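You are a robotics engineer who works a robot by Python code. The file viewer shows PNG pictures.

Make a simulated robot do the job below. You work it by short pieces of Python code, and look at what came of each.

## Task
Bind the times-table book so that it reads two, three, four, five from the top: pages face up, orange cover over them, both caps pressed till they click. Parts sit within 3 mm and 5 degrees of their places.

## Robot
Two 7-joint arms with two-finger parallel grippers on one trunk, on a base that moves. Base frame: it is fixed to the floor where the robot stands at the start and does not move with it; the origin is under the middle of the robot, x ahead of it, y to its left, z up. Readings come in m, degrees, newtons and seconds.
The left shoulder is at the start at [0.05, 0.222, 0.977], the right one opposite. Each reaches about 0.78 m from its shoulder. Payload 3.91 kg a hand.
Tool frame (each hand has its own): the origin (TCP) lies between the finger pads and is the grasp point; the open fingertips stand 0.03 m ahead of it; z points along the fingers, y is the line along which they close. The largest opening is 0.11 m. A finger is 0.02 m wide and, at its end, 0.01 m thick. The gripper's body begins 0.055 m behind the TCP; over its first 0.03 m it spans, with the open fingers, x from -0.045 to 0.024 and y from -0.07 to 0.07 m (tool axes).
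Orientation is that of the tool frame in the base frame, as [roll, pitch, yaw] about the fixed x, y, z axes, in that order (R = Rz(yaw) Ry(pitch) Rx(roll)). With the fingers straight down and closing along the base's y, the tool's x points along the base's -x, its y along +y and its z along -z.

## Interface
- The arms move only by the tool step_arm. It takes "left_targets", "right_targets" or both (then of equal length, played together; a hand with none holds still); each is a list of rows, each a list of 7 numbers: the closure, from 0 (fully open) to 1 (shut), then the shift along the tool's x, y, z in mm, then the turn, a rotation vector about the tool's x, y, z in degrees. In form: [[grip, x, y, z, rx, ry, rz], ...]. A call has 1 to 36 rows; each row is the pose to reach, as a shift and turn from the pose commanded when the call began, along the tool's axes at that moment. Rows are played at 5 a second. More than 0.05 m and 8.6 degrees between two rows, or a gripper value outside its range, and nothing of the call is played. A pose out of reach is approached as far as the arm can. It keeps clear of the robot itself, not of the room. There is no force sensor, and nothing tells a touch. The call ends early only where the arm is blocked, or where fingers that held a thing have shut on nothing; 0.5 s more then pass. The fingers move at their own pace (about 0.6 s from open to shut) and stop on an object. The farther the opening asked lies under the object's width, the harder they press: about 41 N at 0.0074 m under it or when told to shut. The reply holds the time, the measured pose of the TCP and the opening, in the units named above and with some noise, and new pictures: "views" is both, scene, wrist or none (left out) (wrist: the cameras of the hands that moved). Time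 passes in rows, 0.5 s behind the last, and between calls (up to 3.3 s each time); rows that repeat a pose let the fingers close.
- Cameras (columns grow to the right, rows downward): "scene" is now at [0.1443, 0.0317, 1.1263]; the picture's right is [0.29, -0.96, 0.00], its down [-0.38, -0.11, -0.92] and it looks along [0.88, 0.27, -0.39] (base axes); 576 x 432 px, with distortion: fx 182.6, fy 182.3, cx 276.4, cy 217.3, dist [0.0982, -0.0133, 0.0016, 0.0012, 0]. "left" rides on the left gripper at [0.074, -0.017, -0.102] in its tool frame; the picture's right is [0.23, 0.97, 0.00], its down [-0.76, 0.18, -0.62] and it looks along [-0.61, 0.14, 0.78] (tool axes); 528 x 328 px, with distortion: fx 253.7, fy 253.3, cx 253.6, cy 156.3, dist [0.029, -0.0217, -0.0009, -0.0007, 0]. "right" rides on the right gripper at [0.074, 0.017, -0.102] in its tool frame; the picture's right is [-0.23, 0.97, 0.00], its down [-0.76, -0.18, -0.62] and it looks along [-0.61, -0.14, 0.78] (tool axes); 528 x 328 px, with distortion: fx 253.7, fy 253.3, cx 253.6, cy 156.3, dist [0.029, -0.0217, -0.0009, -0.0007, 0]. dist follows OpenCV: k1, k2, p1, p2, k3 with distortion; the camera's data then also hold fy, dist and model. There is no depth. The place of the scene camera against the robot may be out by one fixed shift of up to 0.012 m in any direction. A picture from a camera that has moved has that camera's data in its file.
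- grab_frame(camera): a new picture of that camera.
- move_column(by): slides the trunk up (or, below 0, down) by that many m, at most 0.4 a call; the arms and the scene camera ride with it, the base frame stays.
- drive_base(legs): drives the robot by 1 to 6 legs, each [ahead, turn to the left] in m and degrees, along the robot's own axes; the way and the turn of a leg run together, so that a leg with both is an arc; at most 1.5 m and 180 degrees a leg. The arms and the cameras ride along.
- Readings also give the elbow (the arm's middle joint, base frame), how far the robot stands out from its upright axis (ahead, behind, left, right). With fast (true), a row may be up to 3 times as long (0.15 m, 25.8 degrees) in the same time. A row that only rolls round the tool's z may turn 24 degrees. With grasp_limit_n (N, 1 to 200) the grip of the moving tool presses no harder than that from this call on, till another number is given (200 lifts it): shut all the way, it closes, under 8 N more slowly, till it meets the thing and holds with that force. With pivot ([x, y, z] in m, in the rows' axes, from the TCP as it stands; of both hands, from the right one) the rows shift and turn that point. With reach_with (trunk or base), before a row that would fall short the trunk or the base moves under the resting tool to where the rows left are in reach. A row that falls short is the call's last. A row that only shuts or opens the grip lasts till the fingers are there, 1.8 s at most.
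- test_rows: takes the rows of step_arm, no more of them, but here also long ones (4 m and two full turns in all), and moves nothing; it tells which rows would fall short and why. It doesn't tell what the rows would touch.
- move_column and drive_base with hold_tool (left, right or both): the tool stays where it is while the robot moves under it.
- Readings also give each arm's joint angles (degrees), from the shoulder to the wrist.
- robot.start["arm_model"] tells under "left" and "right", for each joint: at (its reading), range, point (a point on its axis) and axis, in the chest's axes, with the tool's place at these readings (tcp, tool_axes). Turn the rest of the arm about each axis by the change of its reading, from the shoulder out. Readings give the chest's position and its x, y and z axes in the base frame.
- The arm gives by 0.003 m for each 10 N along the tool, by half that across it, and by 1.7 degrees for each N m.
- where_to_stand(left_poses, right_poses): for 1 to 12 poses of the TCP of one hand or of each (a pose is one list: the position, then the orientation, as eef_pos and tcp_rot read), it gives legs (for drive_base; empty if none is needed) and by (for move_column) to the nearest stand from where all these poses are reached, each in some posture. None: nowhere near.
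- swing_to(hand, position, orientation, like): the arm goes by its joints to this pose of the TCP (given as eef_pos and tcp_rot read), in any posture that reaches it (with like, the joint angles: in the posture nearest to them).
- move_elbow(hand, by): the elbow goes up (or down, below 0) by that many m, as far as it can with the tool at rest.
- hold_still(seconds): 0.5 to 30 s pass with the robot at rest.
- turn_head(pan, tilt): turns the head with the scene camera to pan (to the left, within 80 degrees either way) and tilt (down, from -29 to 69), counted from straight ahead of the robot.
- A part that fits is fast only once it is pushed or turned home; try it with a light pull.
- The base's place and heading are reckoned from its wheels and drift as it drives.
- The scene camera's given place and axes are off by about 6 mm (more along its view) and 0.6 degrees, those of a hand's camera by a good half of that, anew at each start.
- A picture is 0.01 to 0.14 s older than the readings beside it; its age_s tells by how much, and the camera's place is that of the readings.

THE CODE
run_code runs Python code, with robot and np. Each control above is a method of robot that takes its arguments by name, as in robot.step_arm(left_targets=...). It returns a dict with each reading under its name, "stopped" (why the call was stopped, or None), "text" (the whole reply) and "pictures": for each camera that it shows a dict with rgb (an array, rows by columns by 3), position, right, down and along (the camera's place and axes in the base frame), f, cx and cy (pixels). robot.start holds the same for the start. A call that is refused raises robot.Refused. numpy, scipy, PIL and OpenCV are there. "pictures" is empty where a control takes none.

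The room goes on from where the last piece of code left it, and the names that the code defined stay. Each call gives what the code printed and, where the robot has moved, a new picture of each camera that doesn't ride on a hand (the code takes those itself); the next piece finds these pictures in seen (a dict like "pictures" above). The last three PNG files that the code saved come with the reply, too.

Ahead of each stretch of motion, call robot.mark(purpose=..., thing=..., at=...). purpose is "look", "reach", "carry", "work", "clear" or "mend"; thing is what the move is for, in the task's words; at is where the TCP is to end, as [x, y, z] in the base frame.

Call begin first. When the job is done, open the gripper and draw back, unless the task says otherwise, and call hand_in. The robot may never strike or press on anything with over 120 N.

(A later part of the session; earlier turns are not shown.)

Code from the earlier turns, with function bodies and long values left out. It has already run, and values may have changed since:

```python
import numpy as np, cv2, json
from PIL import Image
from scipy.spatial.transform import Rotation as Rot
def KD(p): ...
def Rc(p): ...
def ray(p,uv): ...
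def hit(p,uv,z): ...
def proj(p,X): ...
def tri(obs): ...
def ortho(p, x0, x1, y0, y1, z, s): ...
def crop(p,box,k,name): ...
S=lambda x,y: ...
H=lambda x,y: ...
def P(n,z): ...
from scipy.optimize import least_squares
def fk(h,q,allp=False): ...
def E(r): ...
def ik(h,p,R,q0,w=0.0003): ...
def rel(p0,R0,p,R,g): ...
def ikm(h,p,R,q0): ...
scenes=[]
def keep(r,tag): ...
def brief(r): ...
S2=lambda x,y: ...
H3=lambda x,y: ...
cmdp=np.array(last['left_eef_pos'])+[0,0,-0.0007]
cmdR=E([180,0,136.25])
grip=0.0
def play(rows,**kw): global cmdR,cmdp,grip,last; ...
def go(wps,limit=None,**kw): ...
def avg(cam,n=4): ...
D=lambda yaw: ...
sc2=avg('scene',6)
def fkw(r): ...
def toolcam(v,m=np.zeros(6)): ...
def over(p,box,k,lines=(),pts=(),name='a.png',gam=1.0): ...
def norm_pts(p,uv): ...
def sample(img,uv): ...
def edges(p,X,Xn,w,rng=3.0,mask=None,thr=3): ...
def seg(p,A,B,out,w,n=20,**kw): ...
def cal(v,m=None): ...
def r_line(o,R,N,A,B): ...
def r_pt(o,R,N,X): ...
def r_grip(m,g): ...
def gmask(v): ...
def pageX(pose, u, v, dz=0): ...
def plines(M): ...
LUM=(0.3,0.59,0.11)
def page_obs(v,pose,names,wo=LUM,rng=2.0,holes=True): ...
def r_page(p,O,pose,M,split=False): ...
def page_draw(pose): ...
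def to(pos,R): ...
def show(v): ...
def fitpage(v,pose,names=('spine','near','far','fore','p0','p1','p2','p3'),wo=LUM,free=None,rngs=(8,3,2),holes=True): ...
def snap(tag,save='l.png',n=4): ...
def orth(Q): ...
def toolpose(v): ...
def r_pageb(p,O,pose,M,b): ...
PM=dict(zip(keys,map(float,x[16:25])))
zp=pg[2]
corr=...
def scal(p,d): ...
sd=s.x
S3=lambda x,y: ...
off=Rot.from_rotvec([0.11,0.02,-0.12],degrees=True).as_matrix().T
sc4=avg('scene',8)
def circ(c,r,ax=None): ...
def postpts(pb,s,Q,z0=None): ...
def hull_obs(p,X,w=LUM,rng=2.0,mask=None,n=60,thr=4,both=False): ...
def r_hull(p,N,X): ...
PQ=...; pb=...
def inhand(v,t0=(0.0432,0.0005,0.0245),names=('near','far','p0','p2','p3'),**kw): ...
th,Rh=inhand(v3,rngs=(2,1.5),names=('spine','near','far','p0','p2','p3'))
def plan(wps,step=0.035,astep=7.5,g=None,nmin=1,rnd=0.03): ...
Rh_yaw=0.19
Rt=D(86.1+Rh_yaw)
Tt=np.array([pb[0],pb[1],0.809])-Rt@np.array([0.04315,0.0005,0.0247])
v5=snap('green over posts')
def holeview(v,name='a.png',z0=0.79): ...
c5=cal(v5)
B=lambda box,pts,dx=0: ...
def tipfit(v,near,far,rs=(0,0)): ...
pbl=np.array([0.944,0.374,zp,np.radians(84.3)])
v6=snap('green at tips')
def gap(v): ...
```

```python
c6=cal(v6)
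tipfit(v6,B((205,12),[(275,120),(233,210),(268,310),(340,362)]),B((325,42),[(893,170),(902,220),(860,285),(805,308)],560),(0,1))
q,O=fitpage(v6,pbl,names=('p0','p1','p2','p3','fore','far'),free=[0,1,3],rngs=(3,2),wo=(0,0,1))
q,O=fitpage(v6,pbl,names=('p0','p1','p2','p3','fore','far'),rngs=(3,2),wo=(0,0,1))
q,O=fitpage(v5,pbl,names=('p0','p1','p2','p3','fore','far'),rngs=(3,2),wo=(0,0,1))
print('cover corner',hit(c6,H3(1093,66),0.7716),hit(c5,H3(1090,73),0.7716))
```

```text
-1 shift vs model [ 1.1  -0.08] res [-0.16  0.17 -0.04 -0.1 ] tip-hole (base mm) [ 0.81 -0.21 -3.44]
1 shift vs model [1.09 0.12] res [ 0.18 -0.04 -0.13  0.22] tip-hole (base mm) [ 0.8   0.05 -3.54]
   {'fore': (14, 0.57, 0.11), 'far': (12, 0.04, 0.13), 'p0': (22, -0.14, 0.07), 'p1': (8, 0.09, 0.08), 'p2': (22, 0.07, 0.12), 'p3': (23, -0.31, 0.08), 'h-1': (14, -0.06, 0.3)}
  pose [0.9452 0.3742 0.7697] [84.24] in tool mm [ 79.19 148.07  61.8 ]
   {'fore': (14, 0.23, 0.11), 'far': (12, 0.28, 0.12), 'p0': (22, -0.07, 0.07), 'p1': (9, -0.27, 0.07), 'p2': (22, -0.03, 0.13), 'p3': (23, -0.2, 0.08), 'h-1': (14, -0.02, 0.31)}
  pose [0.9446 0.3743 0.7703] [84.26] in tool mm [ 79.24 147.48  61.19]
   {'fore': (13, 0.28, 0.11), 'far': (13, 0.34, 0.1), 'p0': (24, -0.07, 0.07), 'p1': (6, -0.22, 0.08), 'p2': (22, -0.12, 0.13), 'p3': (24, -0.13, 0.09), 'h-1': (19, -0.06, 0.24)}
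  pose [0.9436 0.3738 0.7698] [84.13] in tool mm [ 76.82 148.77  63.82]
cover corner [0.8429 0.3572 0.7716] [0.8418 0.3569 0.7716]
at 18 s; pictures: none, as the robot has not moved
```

```python
pb[:2]+=[0.0006,0]
def rowsb(ds,g=None):
    return [[float(grip if g is None else g)]+[float(a) for a in cmdR.T@np.array(d,float)]+[0.,0.,0.] for d in ds]
play(rowsb([(0.7,0,-0.6),(0.7,0,-1.6),(0.7,0,-3),(0.7,0,-5),(0.7,0,-7.5),(0.7,0,-9)]))
v7=snap('green on tips'); holeview(v7); _=inhand(v7,rngs=(3,1.5),holes=False)
```

```text
t 19.5 stop None pos [0.7939, 0.3055, 0.8199] rot [179.9, -0.1, 86.2] w 0.0894 
 q [-57.3, 58.7, 79.3, 117.6, 82.9, -113.1, -53.6] elbow [0.5784, 0.4602, 0.9002] chest [0.2868, 0.0654, 0.9779]
 cmd [0.7928 0.3045 0.8219] [179.97   0.11  86.31] meas-cmd mm [ 1.1  1.  -2. ]
view 7 green on tips fk-cmd [ 0.4  0.8 -0.5] [ 0.18 -0.13 -0.04] cam-cmd [ 1.1  0.8 -0. ] [ 0.25 -0.12 -0.06]
box (205, 12, 233, 40)
box (325, 42, 353, 70)
   {'near': (12, -0.28, 0.57), 'far': (13, 0.01, 0.18), 'p0': (24, -0.0, 0.07), 'p2': (23, 0.05, 0.15), 'p3': (23, -0.0, 0.05)}
  pose [0.7966 0.3483 0.7967] [86.09 -0.25  0.47] in tool mm [43.08  0.48 24.79]
  rot in tool [-0.1   0.4   0.19]
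at 20 s; pictures: scene, l.png, a.png
```

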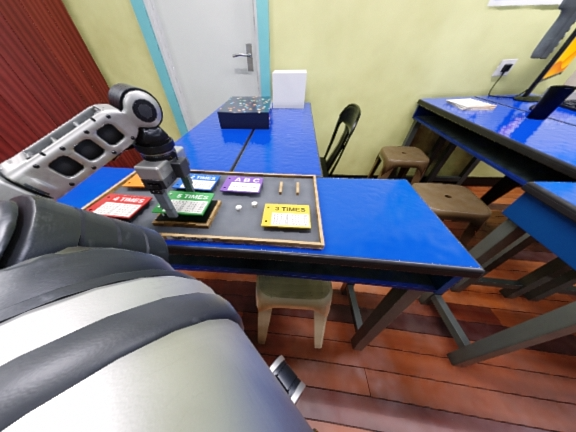

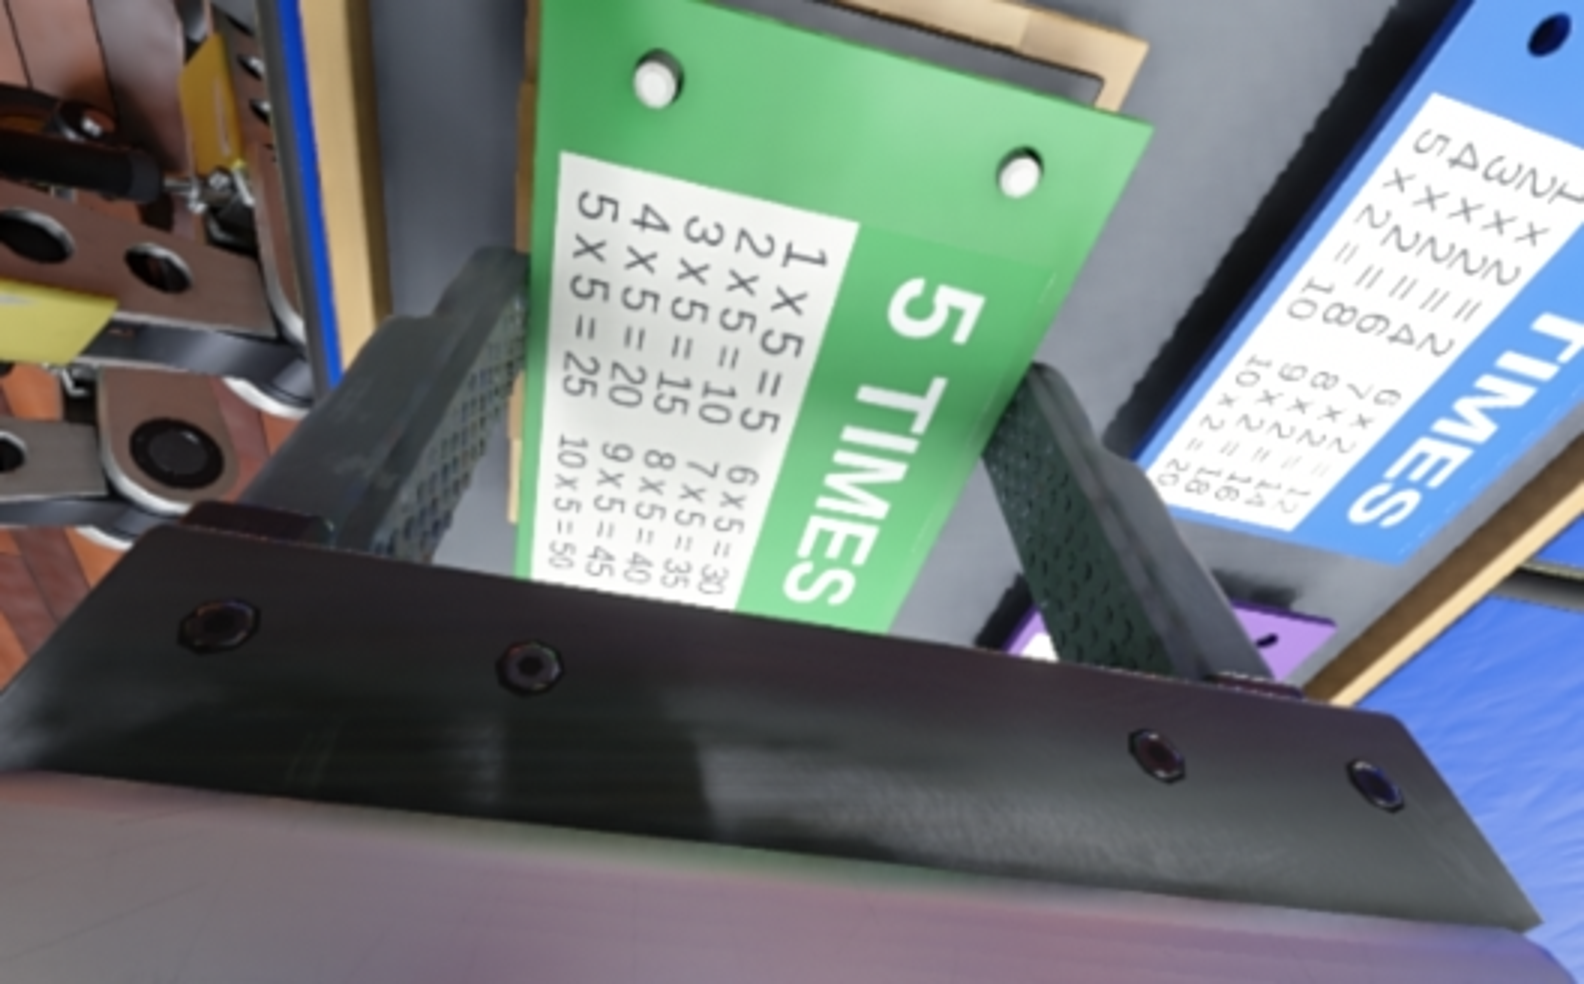

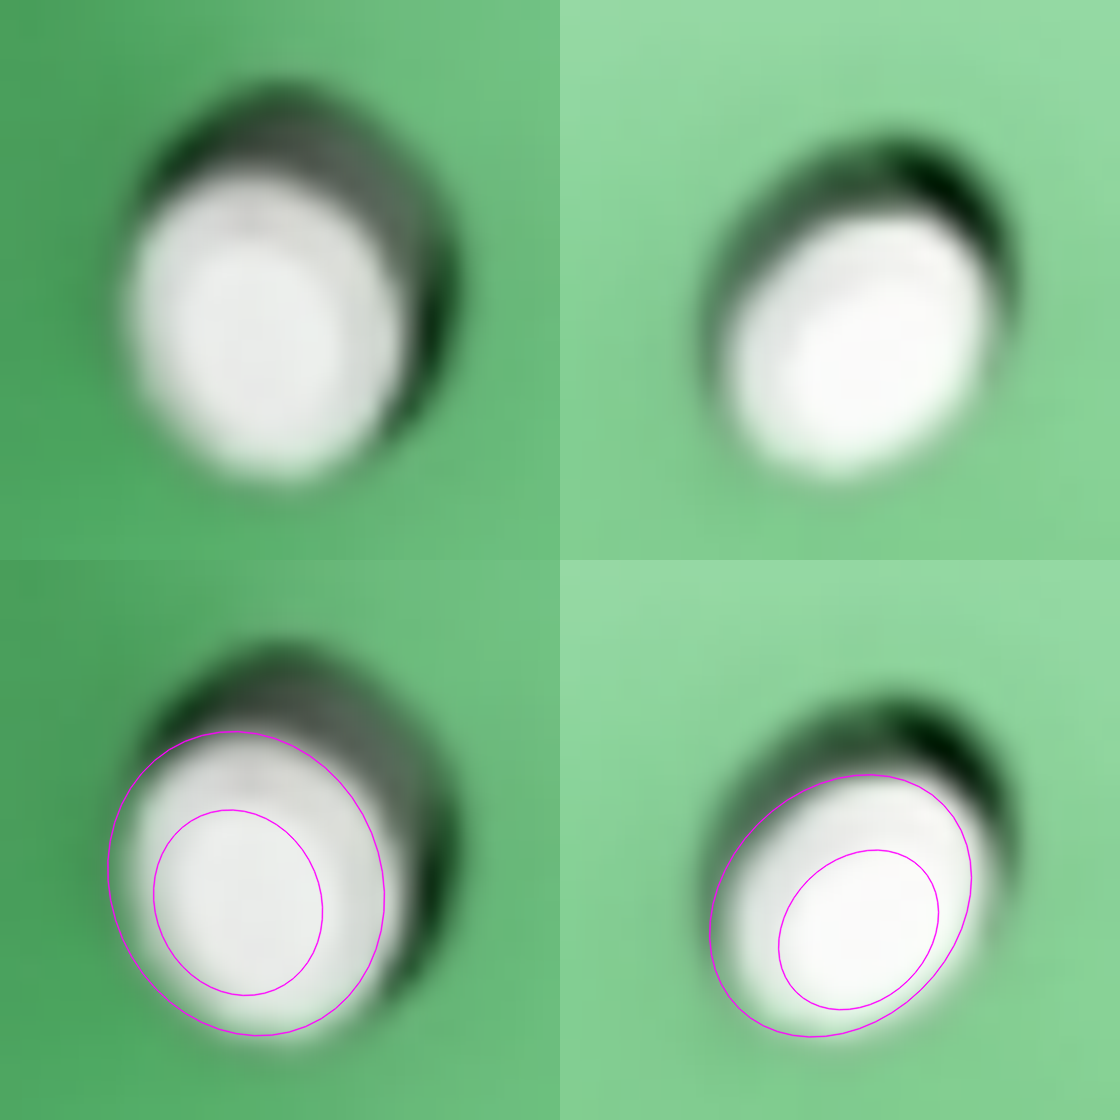

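```python
Rins=cmdR.copy(); Cins=cmdp.copy()+[0.0001,-0.0002,0]
print('hole mid by cmd',Cins+Rins@[0.04315,0.0005,0.0247])
robot.mark(purpose="carry",thing="five-times page",at=[0.7928,0.3045,0.803])
play(rowsb([(0,-0.1,-3),(0,-0.2,-7.5),(0,-0.3,-12),(0,-0.3,-15.5),(0,-0.3,-17.8),(0,-0.3,-18.8)]))
v8=snap('green down on posts','a.png')
robot.mark(purpose="clear",thing="five-times page",at=[0.7928,0.3045,0.803])
play(rowsb([(0,0,0)],g=0.03))
v9=snap('green released')
q,O=fitpage(v9,[pb[0],pb[1],0.776,pb[3],0,0],names=('spine','near','far','p0','p2','p3'),wo=(-1,1,0),rngs=(3,2),holes=False)
sc5=avg('scene',6); scenes.append(sc5)
Image.fromarray(ortho(scal(sc5,sd),0.72,1.02,0.2,0.6,0.7697,0.0003)).save('b.png')
```

```text
hole mid by cmd [0.7962 0.3472 0.7971]
t 20.8 stop None pos [0.793, 0.305, 0.8038] rot [179.9, -0.1, 86.2] w 0.0894 
 q [-57.6, 57.5, 76.3, 117.9, 81.1, -110.2, -54.3] elbow [0.5739, 0.4626, 0.8977] chest [0.2881, 0.0647, 0.9779]
 cmd [0.7928 0.3042 0.8031] [179.97   0.11  86.31] meas-cmd mm [0.2 0.8 0.7]
view 8 green down on posts fk-cmd [ 1.9 -0.   0.8] [ 0.2  -0.12 -0.2 ] cam-cmd [ 0.9  1.1 -0.4] [ 0.2  -0.13 -0.13]
t 21.4 stop None pos [0.7939, 0.3061, 0.8033] rot [-180.0, -0.1, 86.3] w 0.1062 
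 q [-57.6, 57.4, 76.0, 117.8, 80.9, -110.0, -54.3] elbow [0.571, 0.4628, 0.894] chest [0.2882, 0.0647, 0.9778]
 cmd [0.7928 0.3042 0.8031] [179.97   0.11  86.31] meas-cmd mm [1.1 1.9 0.2]
view 9 green released fk-cmd [ 2.1  0.5 -1.1] [ 0.24 -0.04 -0.03] cam-cmd [ 0.6  1.9 -2.2] [ 0.3   0.03 -0.12]
   {'spine': (16, -0.07, 0.13), 'near': (15, 0.13, 0.17), 'far': (22, 0.02, 0.1), 'p0': (24, 0.06, 0.21), 'p2': (8, -0.38, 0.14), 'p3': (23, -0.0, 0.08)}
  pose [0.7974 0.3483 0.7767] [86.68  0.8   0.43] in tool mm [43.59 -0.44 25.42]
at 21 s; pictures: scene, a.png, l.png, b.png
```

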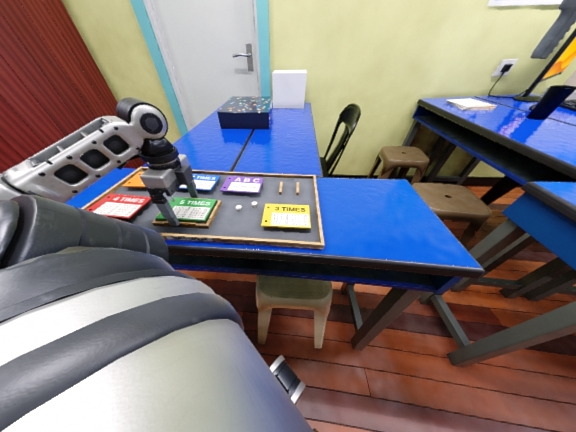

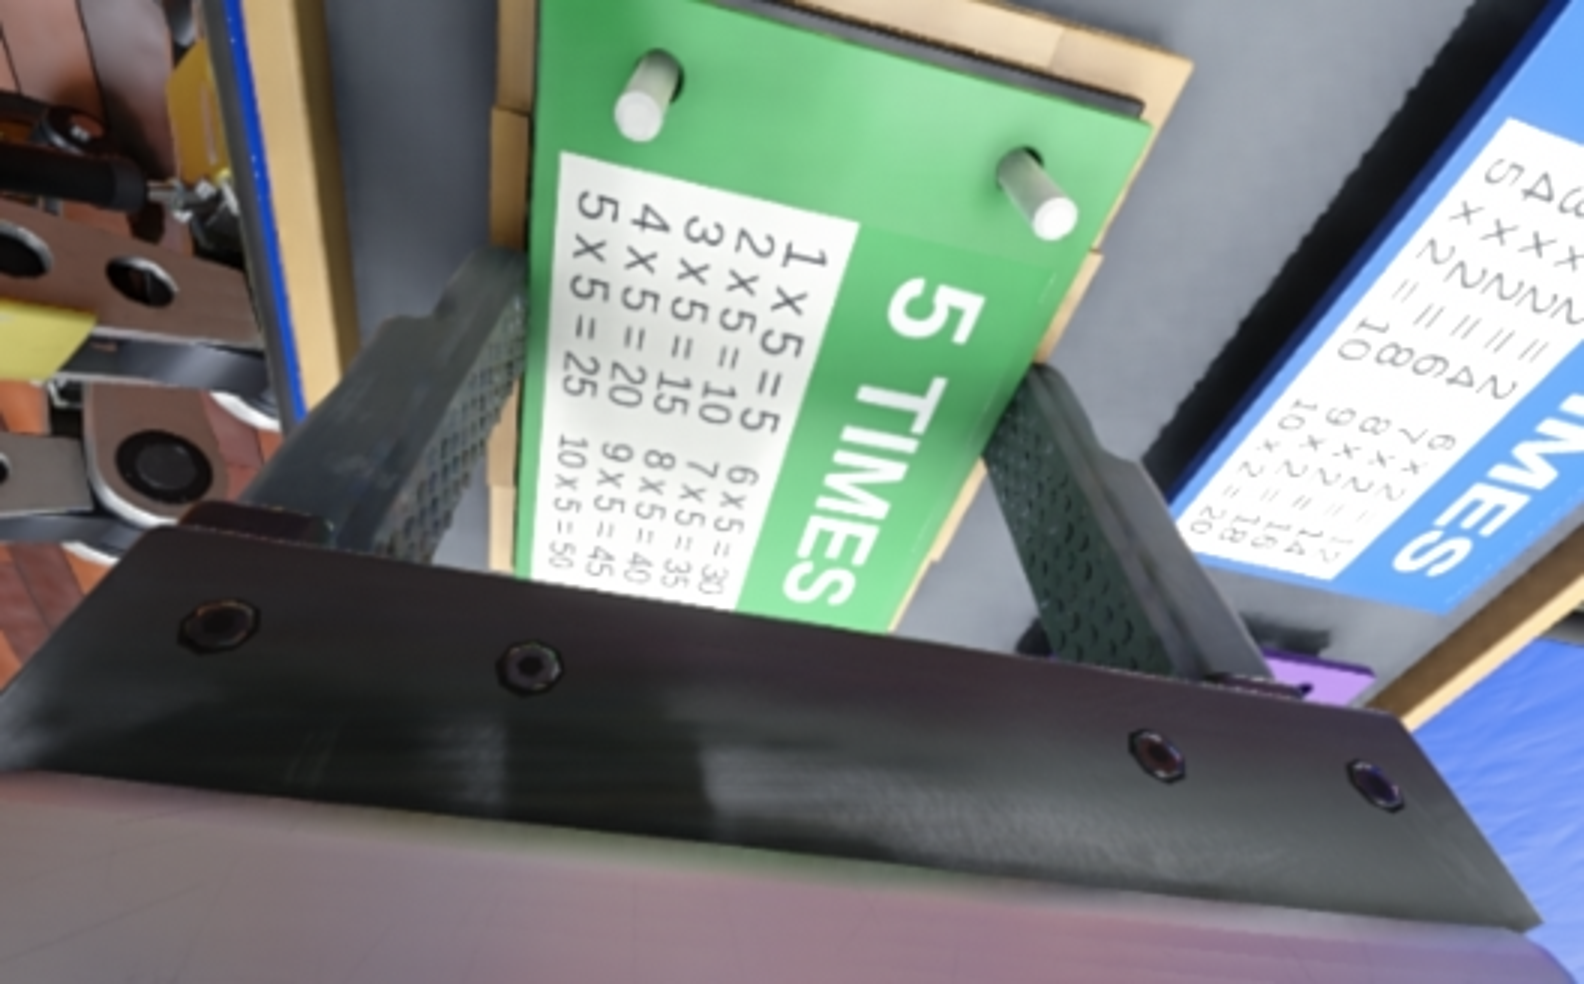

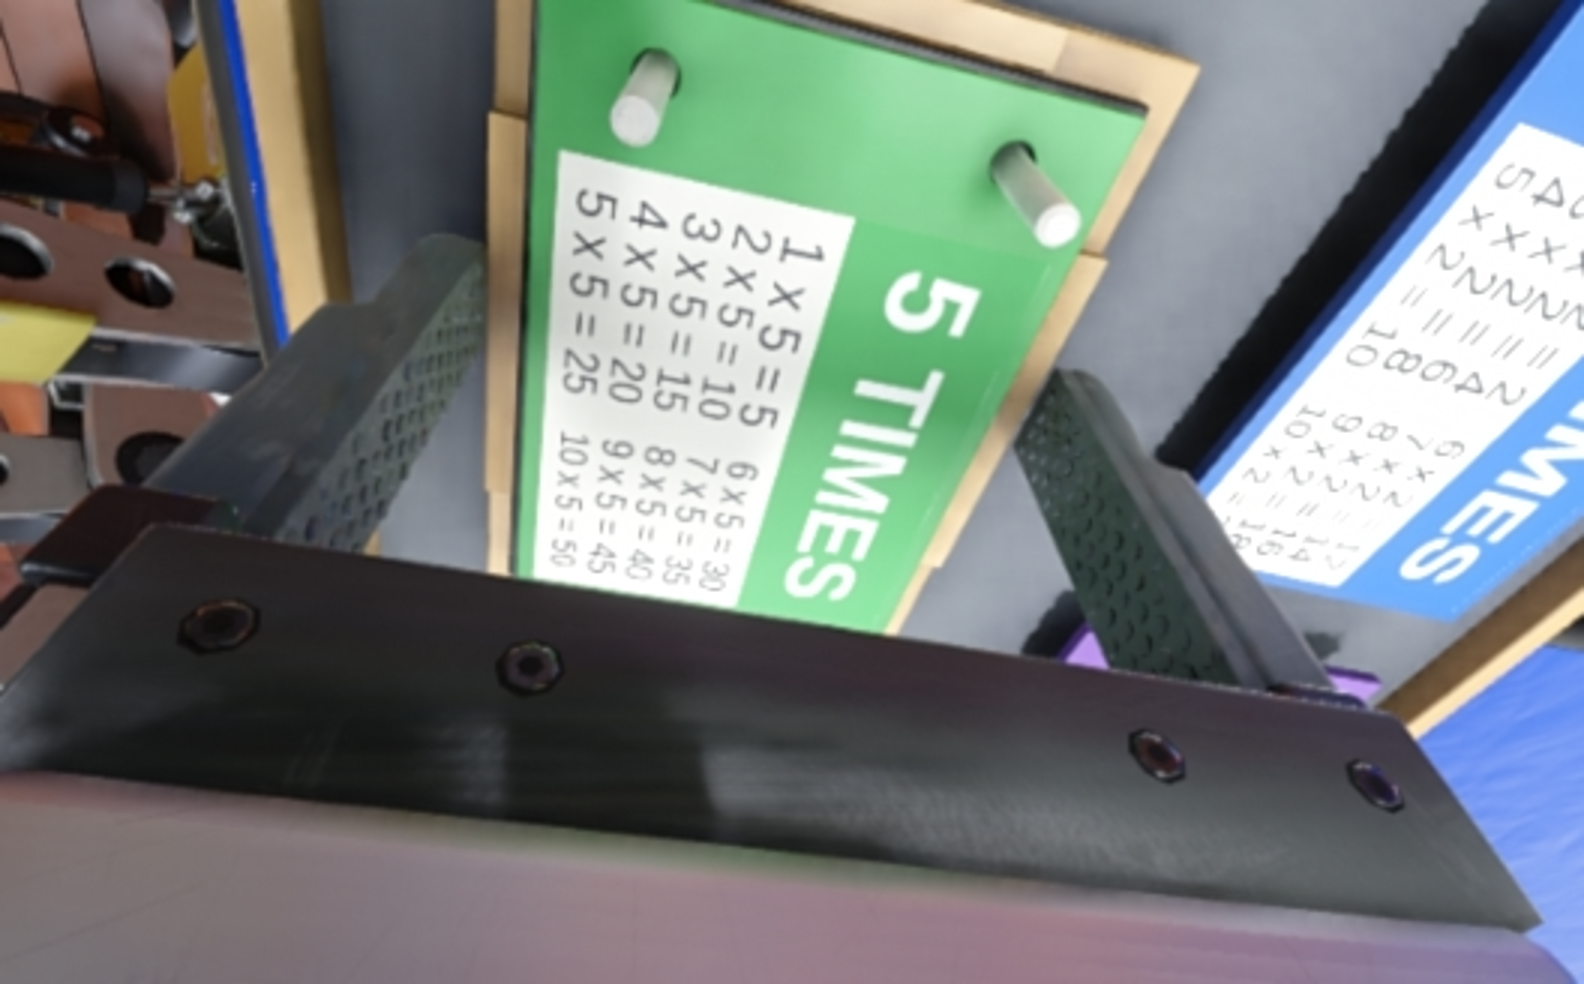

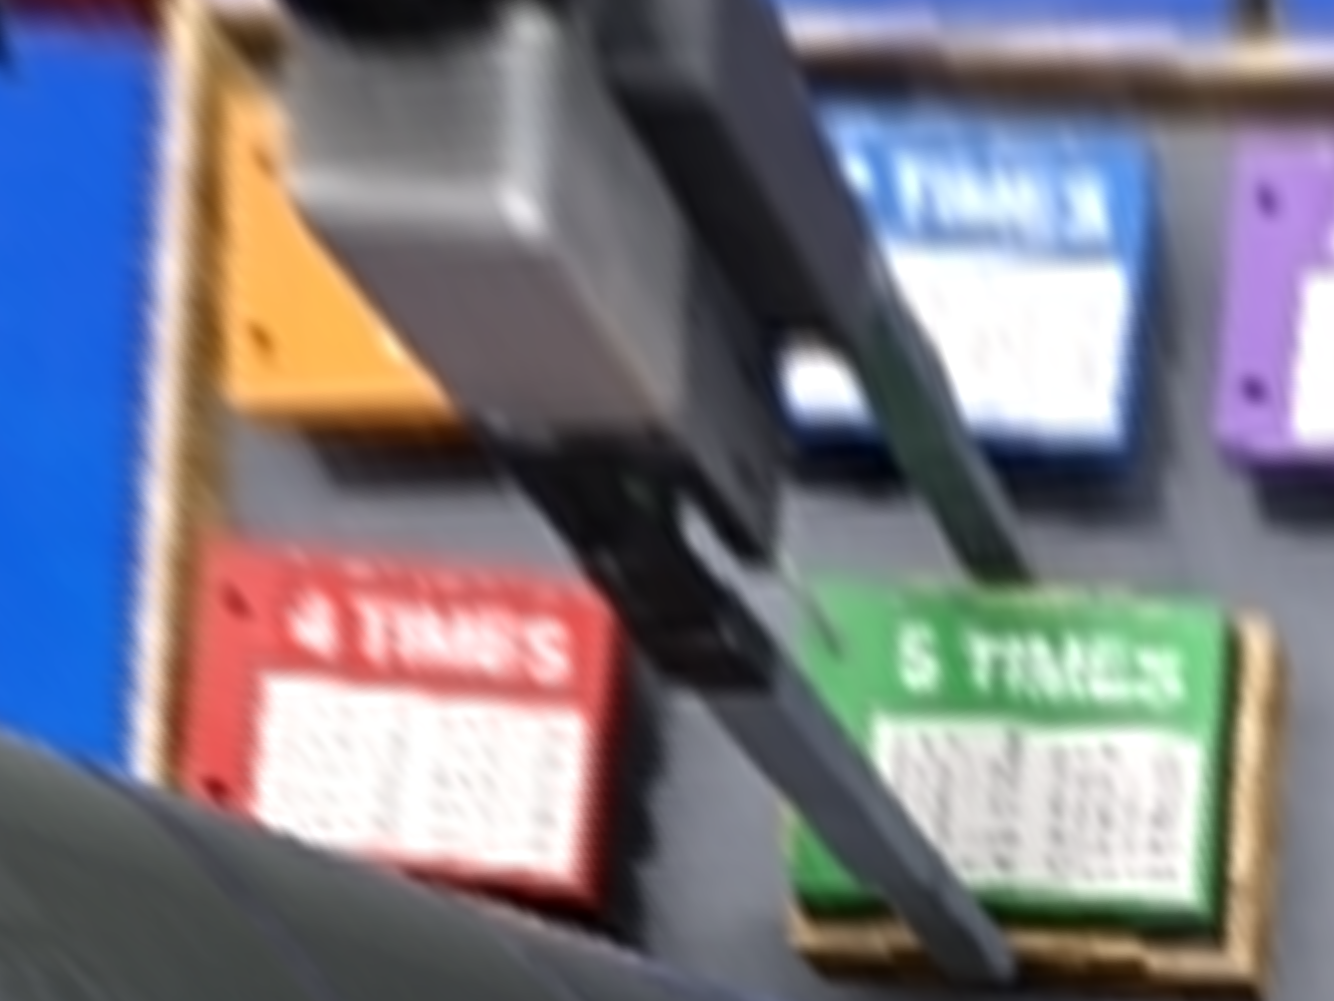

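```python
pbl=np.array([0.9441,0.3741,zp,np.radians(84.2)])
S4=lambda x,y:(90+x/6-.5,160+y/6-.5)
corr2=corr+[(pageX(pbl,0,-0.028),S2(455,224)),(pageX(pbl,0,0.028),S2(485,181)),(postpts(pb,-1,PQ)[96:].mean(0),S3(185,342)),(postpts(pb,1,PQ)[96:].mean(0),S3(333,177)),(postpts(pb,-1,PQ)[:48].mean(0),S4(446,329)),(postpts(pb,1,PQ)[:48].mean(0),S4(510,252))]
corr2=[c for i,c in enumerate(corr2) if i not in (8,9)]+[(pageX(pbl,0,-0.028),S3(428,57))]
s=least_squares(lambda d:np.r_[((proj(scal(sc2,d),[c[0] for c in corr2])-[c[1] for c in corr2])/0.3).ravel(),d[:3]/0.008,d[3:]/0.01],np.zeros(6),x_scale=1e-3); sd=s.x; print(sd,s.fun.round(1))
scs=scal(sc4,sd)
print('red',[hit(scs,S4(*u),zp) for u in [(113,222),(372,224),(108,203)]],'orange',[hit(scs,S4(*u),zp) for u in [(237,135),(297,87),(196,156)]],'yellow',[hit(scs,S4(*u),zp) for u in [(1056,366),(1070,285)]])
pr=np.array([0.8125,0.5315,zp,np.radians(83.5)])
def hoverpose(pp,z=0.824):
    t=pageX(pp,-0.0432,0); t[2]=z; return t,off@D(np.degrees(pp[3])+0.19)
t,R=hoverpose(pr)
robot.mark(purpose="reach",thing="four-times page",at=[float(t[0]),float(t[1]),0.794])
go([(cmdp+[0,0,0.036],cmdR),(t+[0,-0.04,0.012],R),(t,R)],g=0.0,rnd=0.025)
v10=snap('red hover')
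WR=(1,-0.5,-0.5)
```

```text
[-0.0087  0.0073  0.0058  0.0043  0.0107 -0.0079] [ 0.4 -0.7 -0.2  0.6 -0.4 -0.9  0.6 -1.3  0.3  0.9  0.1  1.2 -0.9  1.   0.6  0.3 -0.2 -0.5  0.7 -1.  -0.3  0.2  0.3 -0.5 -0.9  0.8 -1.1  0.9  0.7  0.4  1.1
 -0.8]
red [array([0.8452, 0.5353, 0.7697]), array([0.8467, 0.4203, 0.7697]), array([0.8605, 0.5475, 0.7697])] orange [array([0.9237, 0.5261, 0.7697]), array([0.9748, 0.5239, 0.7697]), array([0.9029, 0.5337, 0.7697])] yellow [array([0.7488, 0.0826, 0.7697]), array([0.8045, 0.0793, 0.7697])]
t 23.7 stop None pos [0.808, 0.4888, 0.8244] rot [-179.9, 0.0, 84.0] w 0.1093 
 q [-63.9, 52.5, 93.5, 88.8, 72.5, -113.4, -95.0] elbow [0.5434, 0.475, 0.9066] chest [0.2868, 0.067, 0.9763]
 cmd [0.8076 0.4886 0.824 ] [179.97   0.11  83.81] meas-cmd mm [0.4 0.2 0.4]
view 10 red hover fk-cmd [-0.3  1.9 -0.4] [0.09 0.   0.32] cam-cmd [ 0.6  1.  -1. ] [0.17 0.11 0.31]
at 24 s; pictures: scene, l.png
```

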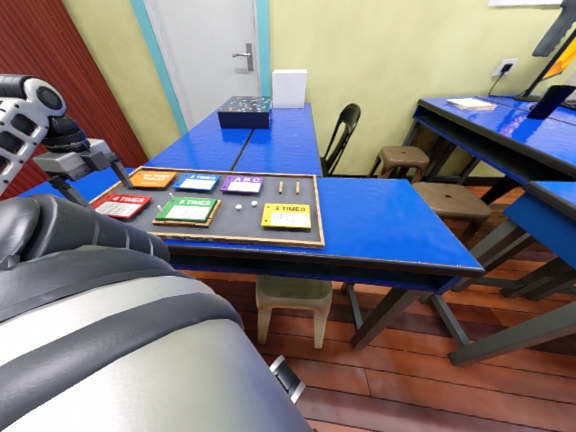

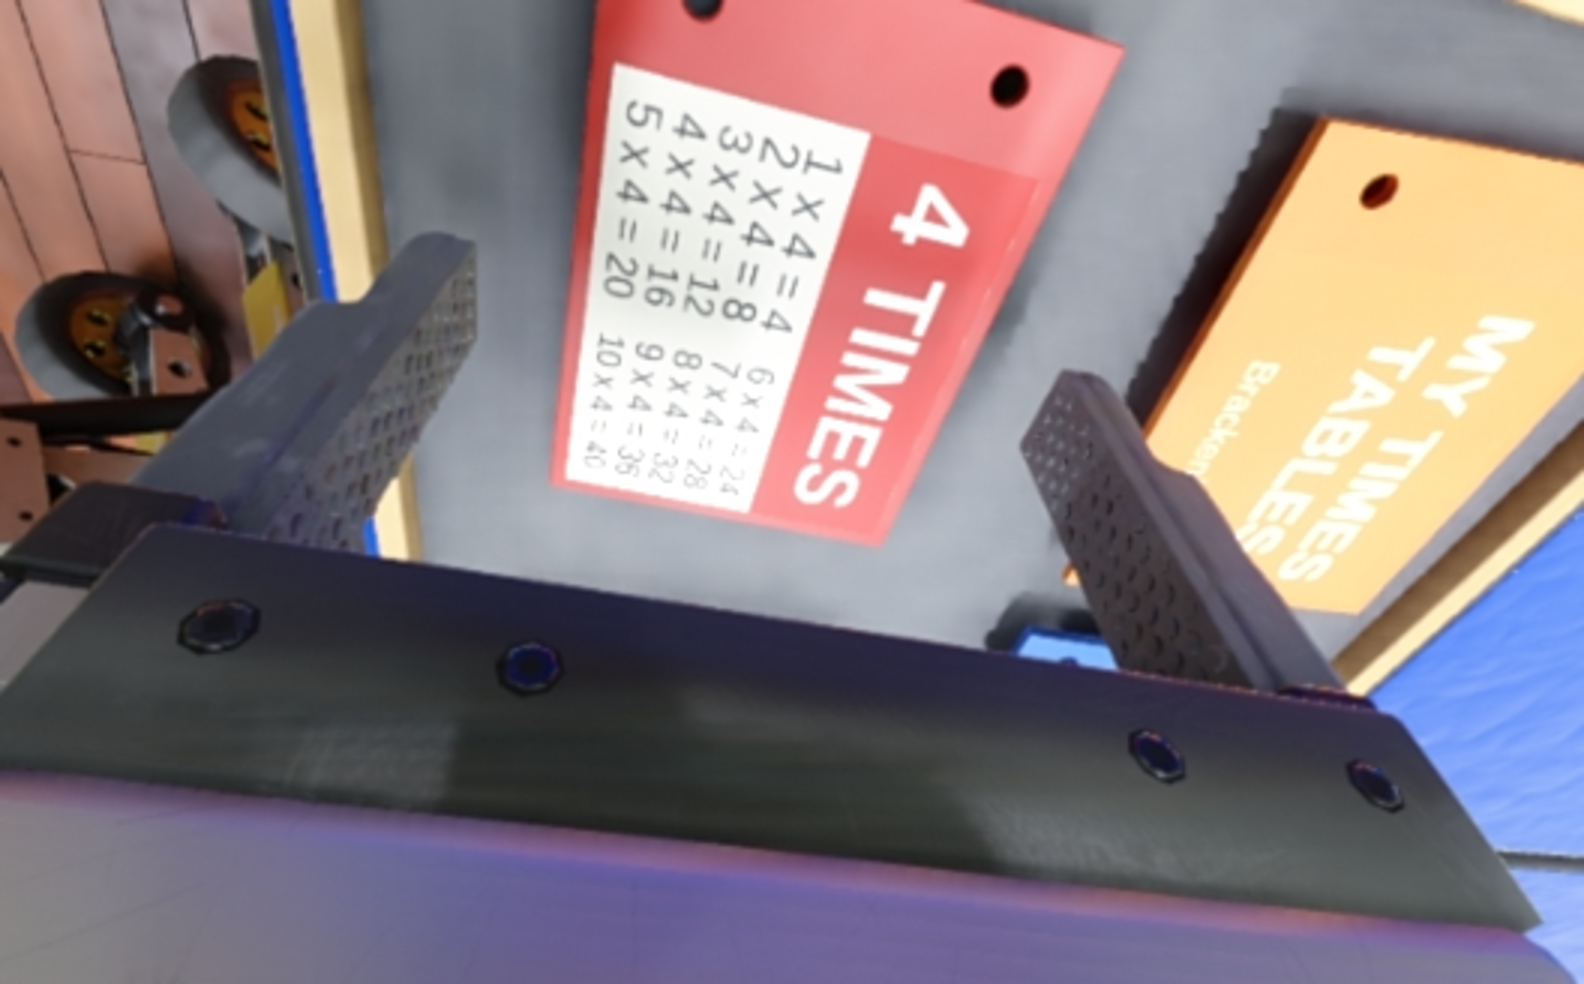

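```python
def init2(v,pts,z):
    c=cal(v); X=np.array([hit(c,H3(*u),z) for u,_ in pts]); Q=np.array([q for _,q in pts])
    s=least_squares(lambda x:(pageX([x[0],x[1],z,x[2]],*Q.T)-X).ravel()*1000,[X[0,0],X[0,1],1.5]); print('init res',s.fun.round(1)); return np.array([s.x[0],s.x[1],z,s.x[2]])
W1=(PM['pu0'],PM['pv0']);W2=(PM['pu0'],PM['pv1']);FRc=(PM['f'],0.045);NRc=(PM['f'],-0.045);HF=(0,0.028);HN=(0,-0.028)
pr=init2(v10,[((1010,86),HF),((615,62),W1),((880,547),FRc),((551,486),NRc)],zp)
pr,O=fitpage(v10,pr,wo=(1,0,0),rngs=(3,2,1.5))
po=init2(v10,[((1379,191),HN),((1330,121),(PM['e'],-0.045)),((1354,614),FRc)],zp); print(po,np.degrees(po[3]))
po,O=fitpage(v10,po,names=('spine','near','far','fore'),wo=LUM,rngs=(2,1.5))
over(cal(v10),(170,0,528,220),4,page_draw(pr)+page_draw(po));
```

```text
init res [-0.  -0.3  0.  -0.1 -0.2  0.   0.3  0.2  0.  -0.2  0.3  0. ]
   {'spine': (6, 0.07, 0.14), 'fore': (24, 0.23, 0.11), 'near': (22, 0.02, 0.17), 'far': (24, 0.02, 0.07), 'p0': (24, -0.03, 0.07), 'p1': (24, -0.17, 0.08), 'p2': (24, -0.05, 0.14), 'p3': (24, -0.0, 0.08), 'h-1': (8, 0.01, 0.16), 'h1': (20, -0.11, 0.1)}
  pose [0.8161 0.5399 0.7702] [83.11] in tool mm [50.14  3.66 53.37]
init res [-0.1 -0.2  0.   0.1  0.   0.  -0.1  0.1  0. ]
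[0.9495 0.5269 0.7697 1.5496] 88.78612210370771
   {'spine': (14, -0.04, 0.17), 'near': (13, 0.07, 0.07), 'far': (16, 0.01, 0.08), 'h-1': (20, -0.2, 0.16)}
  pose [0.9484 0.5274 0.7713] [89.03] in tool mm [ 51.23 136.52  52.36]
at 24 s; pictures: a.png
```

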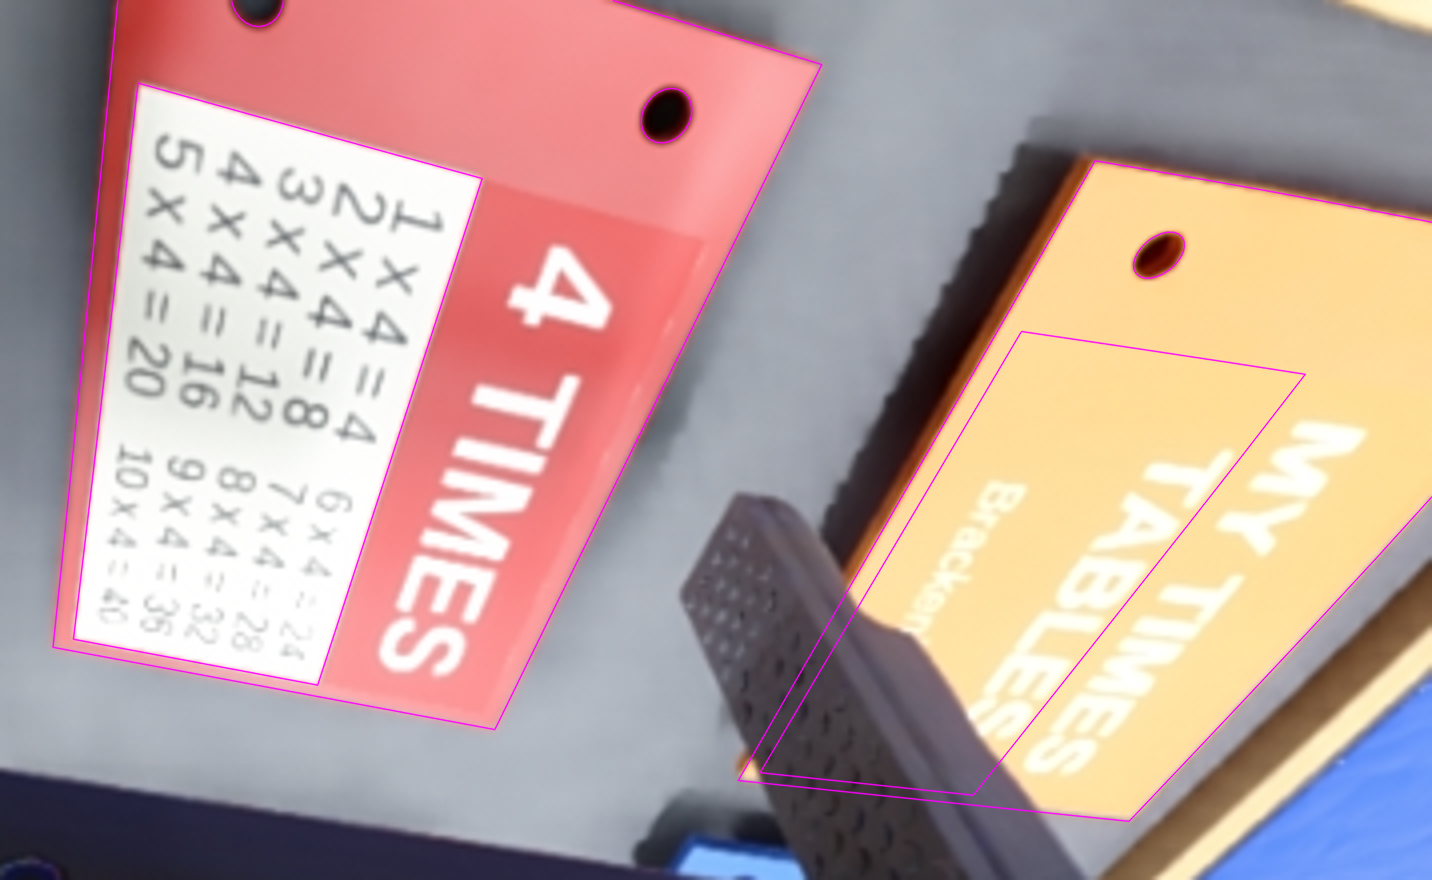

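```python
def pick(pp,depth=0.0242):
    R=D(np.degrees(pp[3])+0.19); t=np.array(pp[:3])-R@[0.0432,0.0005,depth]+[0,-0.0005,0.0002]
    rows=plan([(t+[0,0,0.01],off@R),(t,off@R)],step=0.018,rnd=0.006); rows.append([1.0]+rows[-1][1:])
    tt=robot.test_rows(left_targets=rows)['text']; assert 'every row is in reach' in tt,tt
    play(rows,grasp_limit_n=15)
pick(pr)
v11=snap('red gripped'); th,Rh=inhand(v11,wo=(1,0,0),rngs=(6,3,1.5),names=('spine','near','far','p0','p2','p3'))
```

```text
t 26.9 stop None pos [0.8096, 0.4974, 0.7947] rot [-180.0, 0.0, 83.7] w 0.0893 
 q [-59.0, 51.2, 88.2, 86.7, 68.4, -110.8, -98.4] elbow [0.5393, 0.4699, 0.8893] chest [0.2868, 0.065, 0.9767]
 cmd [0.8106 0.4966 0.7946] [179.97   0.11  83.42] meas-cmd mm [-1.   0.8  0.1]
view 11 red gripped fk-cmd [ 0.2  0.7 -1.1] [0.13 0.03 0.26] cam-cmd [-0.   0.6 -0.8] [ 0.16 -0.01  0.25]
   {'spine': (20, -0.15, 0.44), 'near': (15, 0.04, 0.16), 'far': (14, 0.02, 0.14), 'p0': (24, 0.03, 0.06), 'p2': (21, -0.07, 0.17), 'p3': (21, 0.04, 0.08), 'h-1': (20, 0.06, 0.12), 'h1': (20, 0.02, 0.1)}
  pose [0.816  0.5379 0.7702] [83.13  0.17  0.11] in tool mm [40.97  0.73 23.3 ]
  rot in tool [0.16 0.09 0.56]
at 27 s; pictures: scene, l.png
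```

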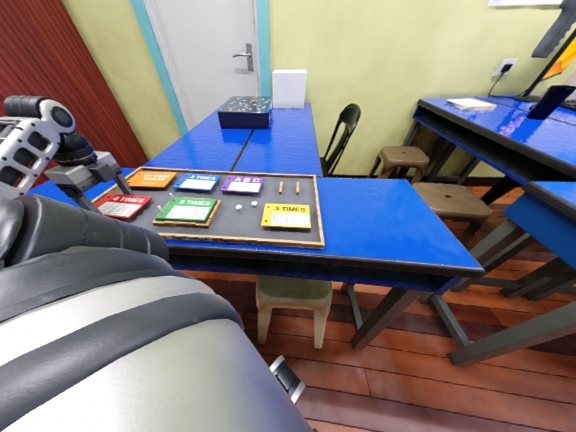

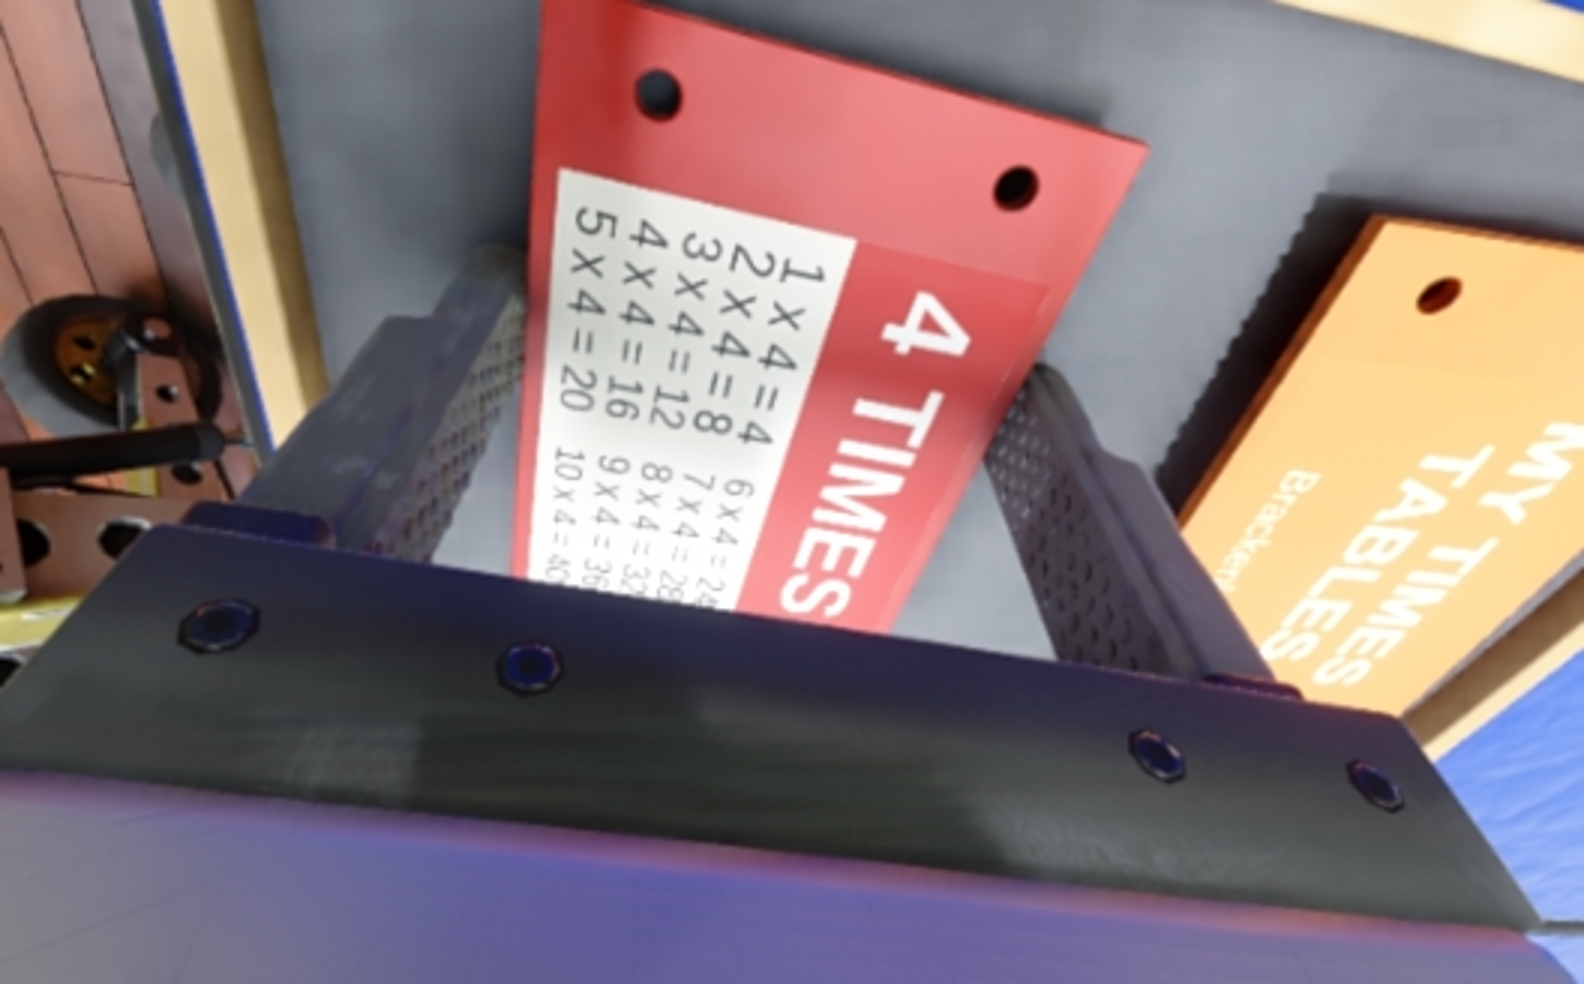

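```python
HM=np.array([0.7962,0.3472]); YAW0=86.12
def above(zt=0.8077):
    R=E([179.97,0.11,YAW0+Rot.from_matrix(Rh).as_rotvec(degrees=True)[2]])
    return np.r_[HM,zt]-R@th,R
def carry(name,zend):
    t,R=above()
    robot.mark(purpose="carry",thing=name,at=[float(t[0]),float(t[1]),zend])
    go([(np.r_[cmdp[:2],t[2]+0.016],cmdR),(t+[0,0,0.016],R),(t,R)],rnd=[0.03,0.02],step=0.032)
carry("four-times page",0.804)
v12=snap('red at tips'); th,Rh=inhand(v12,t0=th,wo=(1,0,0),rngs=(2,1.5),holes=False); holeview(v12); gap(v12)
```

```text
t 29.4 stop None pos [0.793, 0.3068, 0.8296] rot [179.9, 0.0, 86.7] w 0.0893 
 q [-59.0, 59.4, 82.0, 117.2, 84.5, -113.7, -53.0] elbow [0.5794, 0.4623, 0.9041] chest [0.2869, 0.0651, 0.9766]
 cmd [0.7931 0.3064 0.8311] [179.97   0.11  86.68] meas-cmd mm [-0.1  0.4 -1.5]
view 12 red at tips fk-cmd [ 0.1  0.  -1.5] [ 0.05 -0.1   0.06] cam-cmd [ 0.8  0.9 -1.7] [ 0.06 -0.07 -0.04]
   {'near': (12, 0.29, 0.54), 'far': (14, -0.06, 0.3), 'p0': (24, -0.0, 0.07), 'p2': (21, -0.08, 0.18), 'p3': (21, 0.03, 0.06)}
  pose [0.7962 0.3472 0.8063] [86.23 -0.35  0.08] in tool mm [40.95  0.64 23.23]
  rot in tool [-0.23  0.14  0.51]
box (205, 17, 233, 45)
box (324, 49, 352, 77)
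-1 model tip-hole mm [-0.49  0.72 -1.2 ]
1 model tip-hole mm [-0.5   0.59 -1.54]
at 29 s; pictures: scene, l.png, a.png
```

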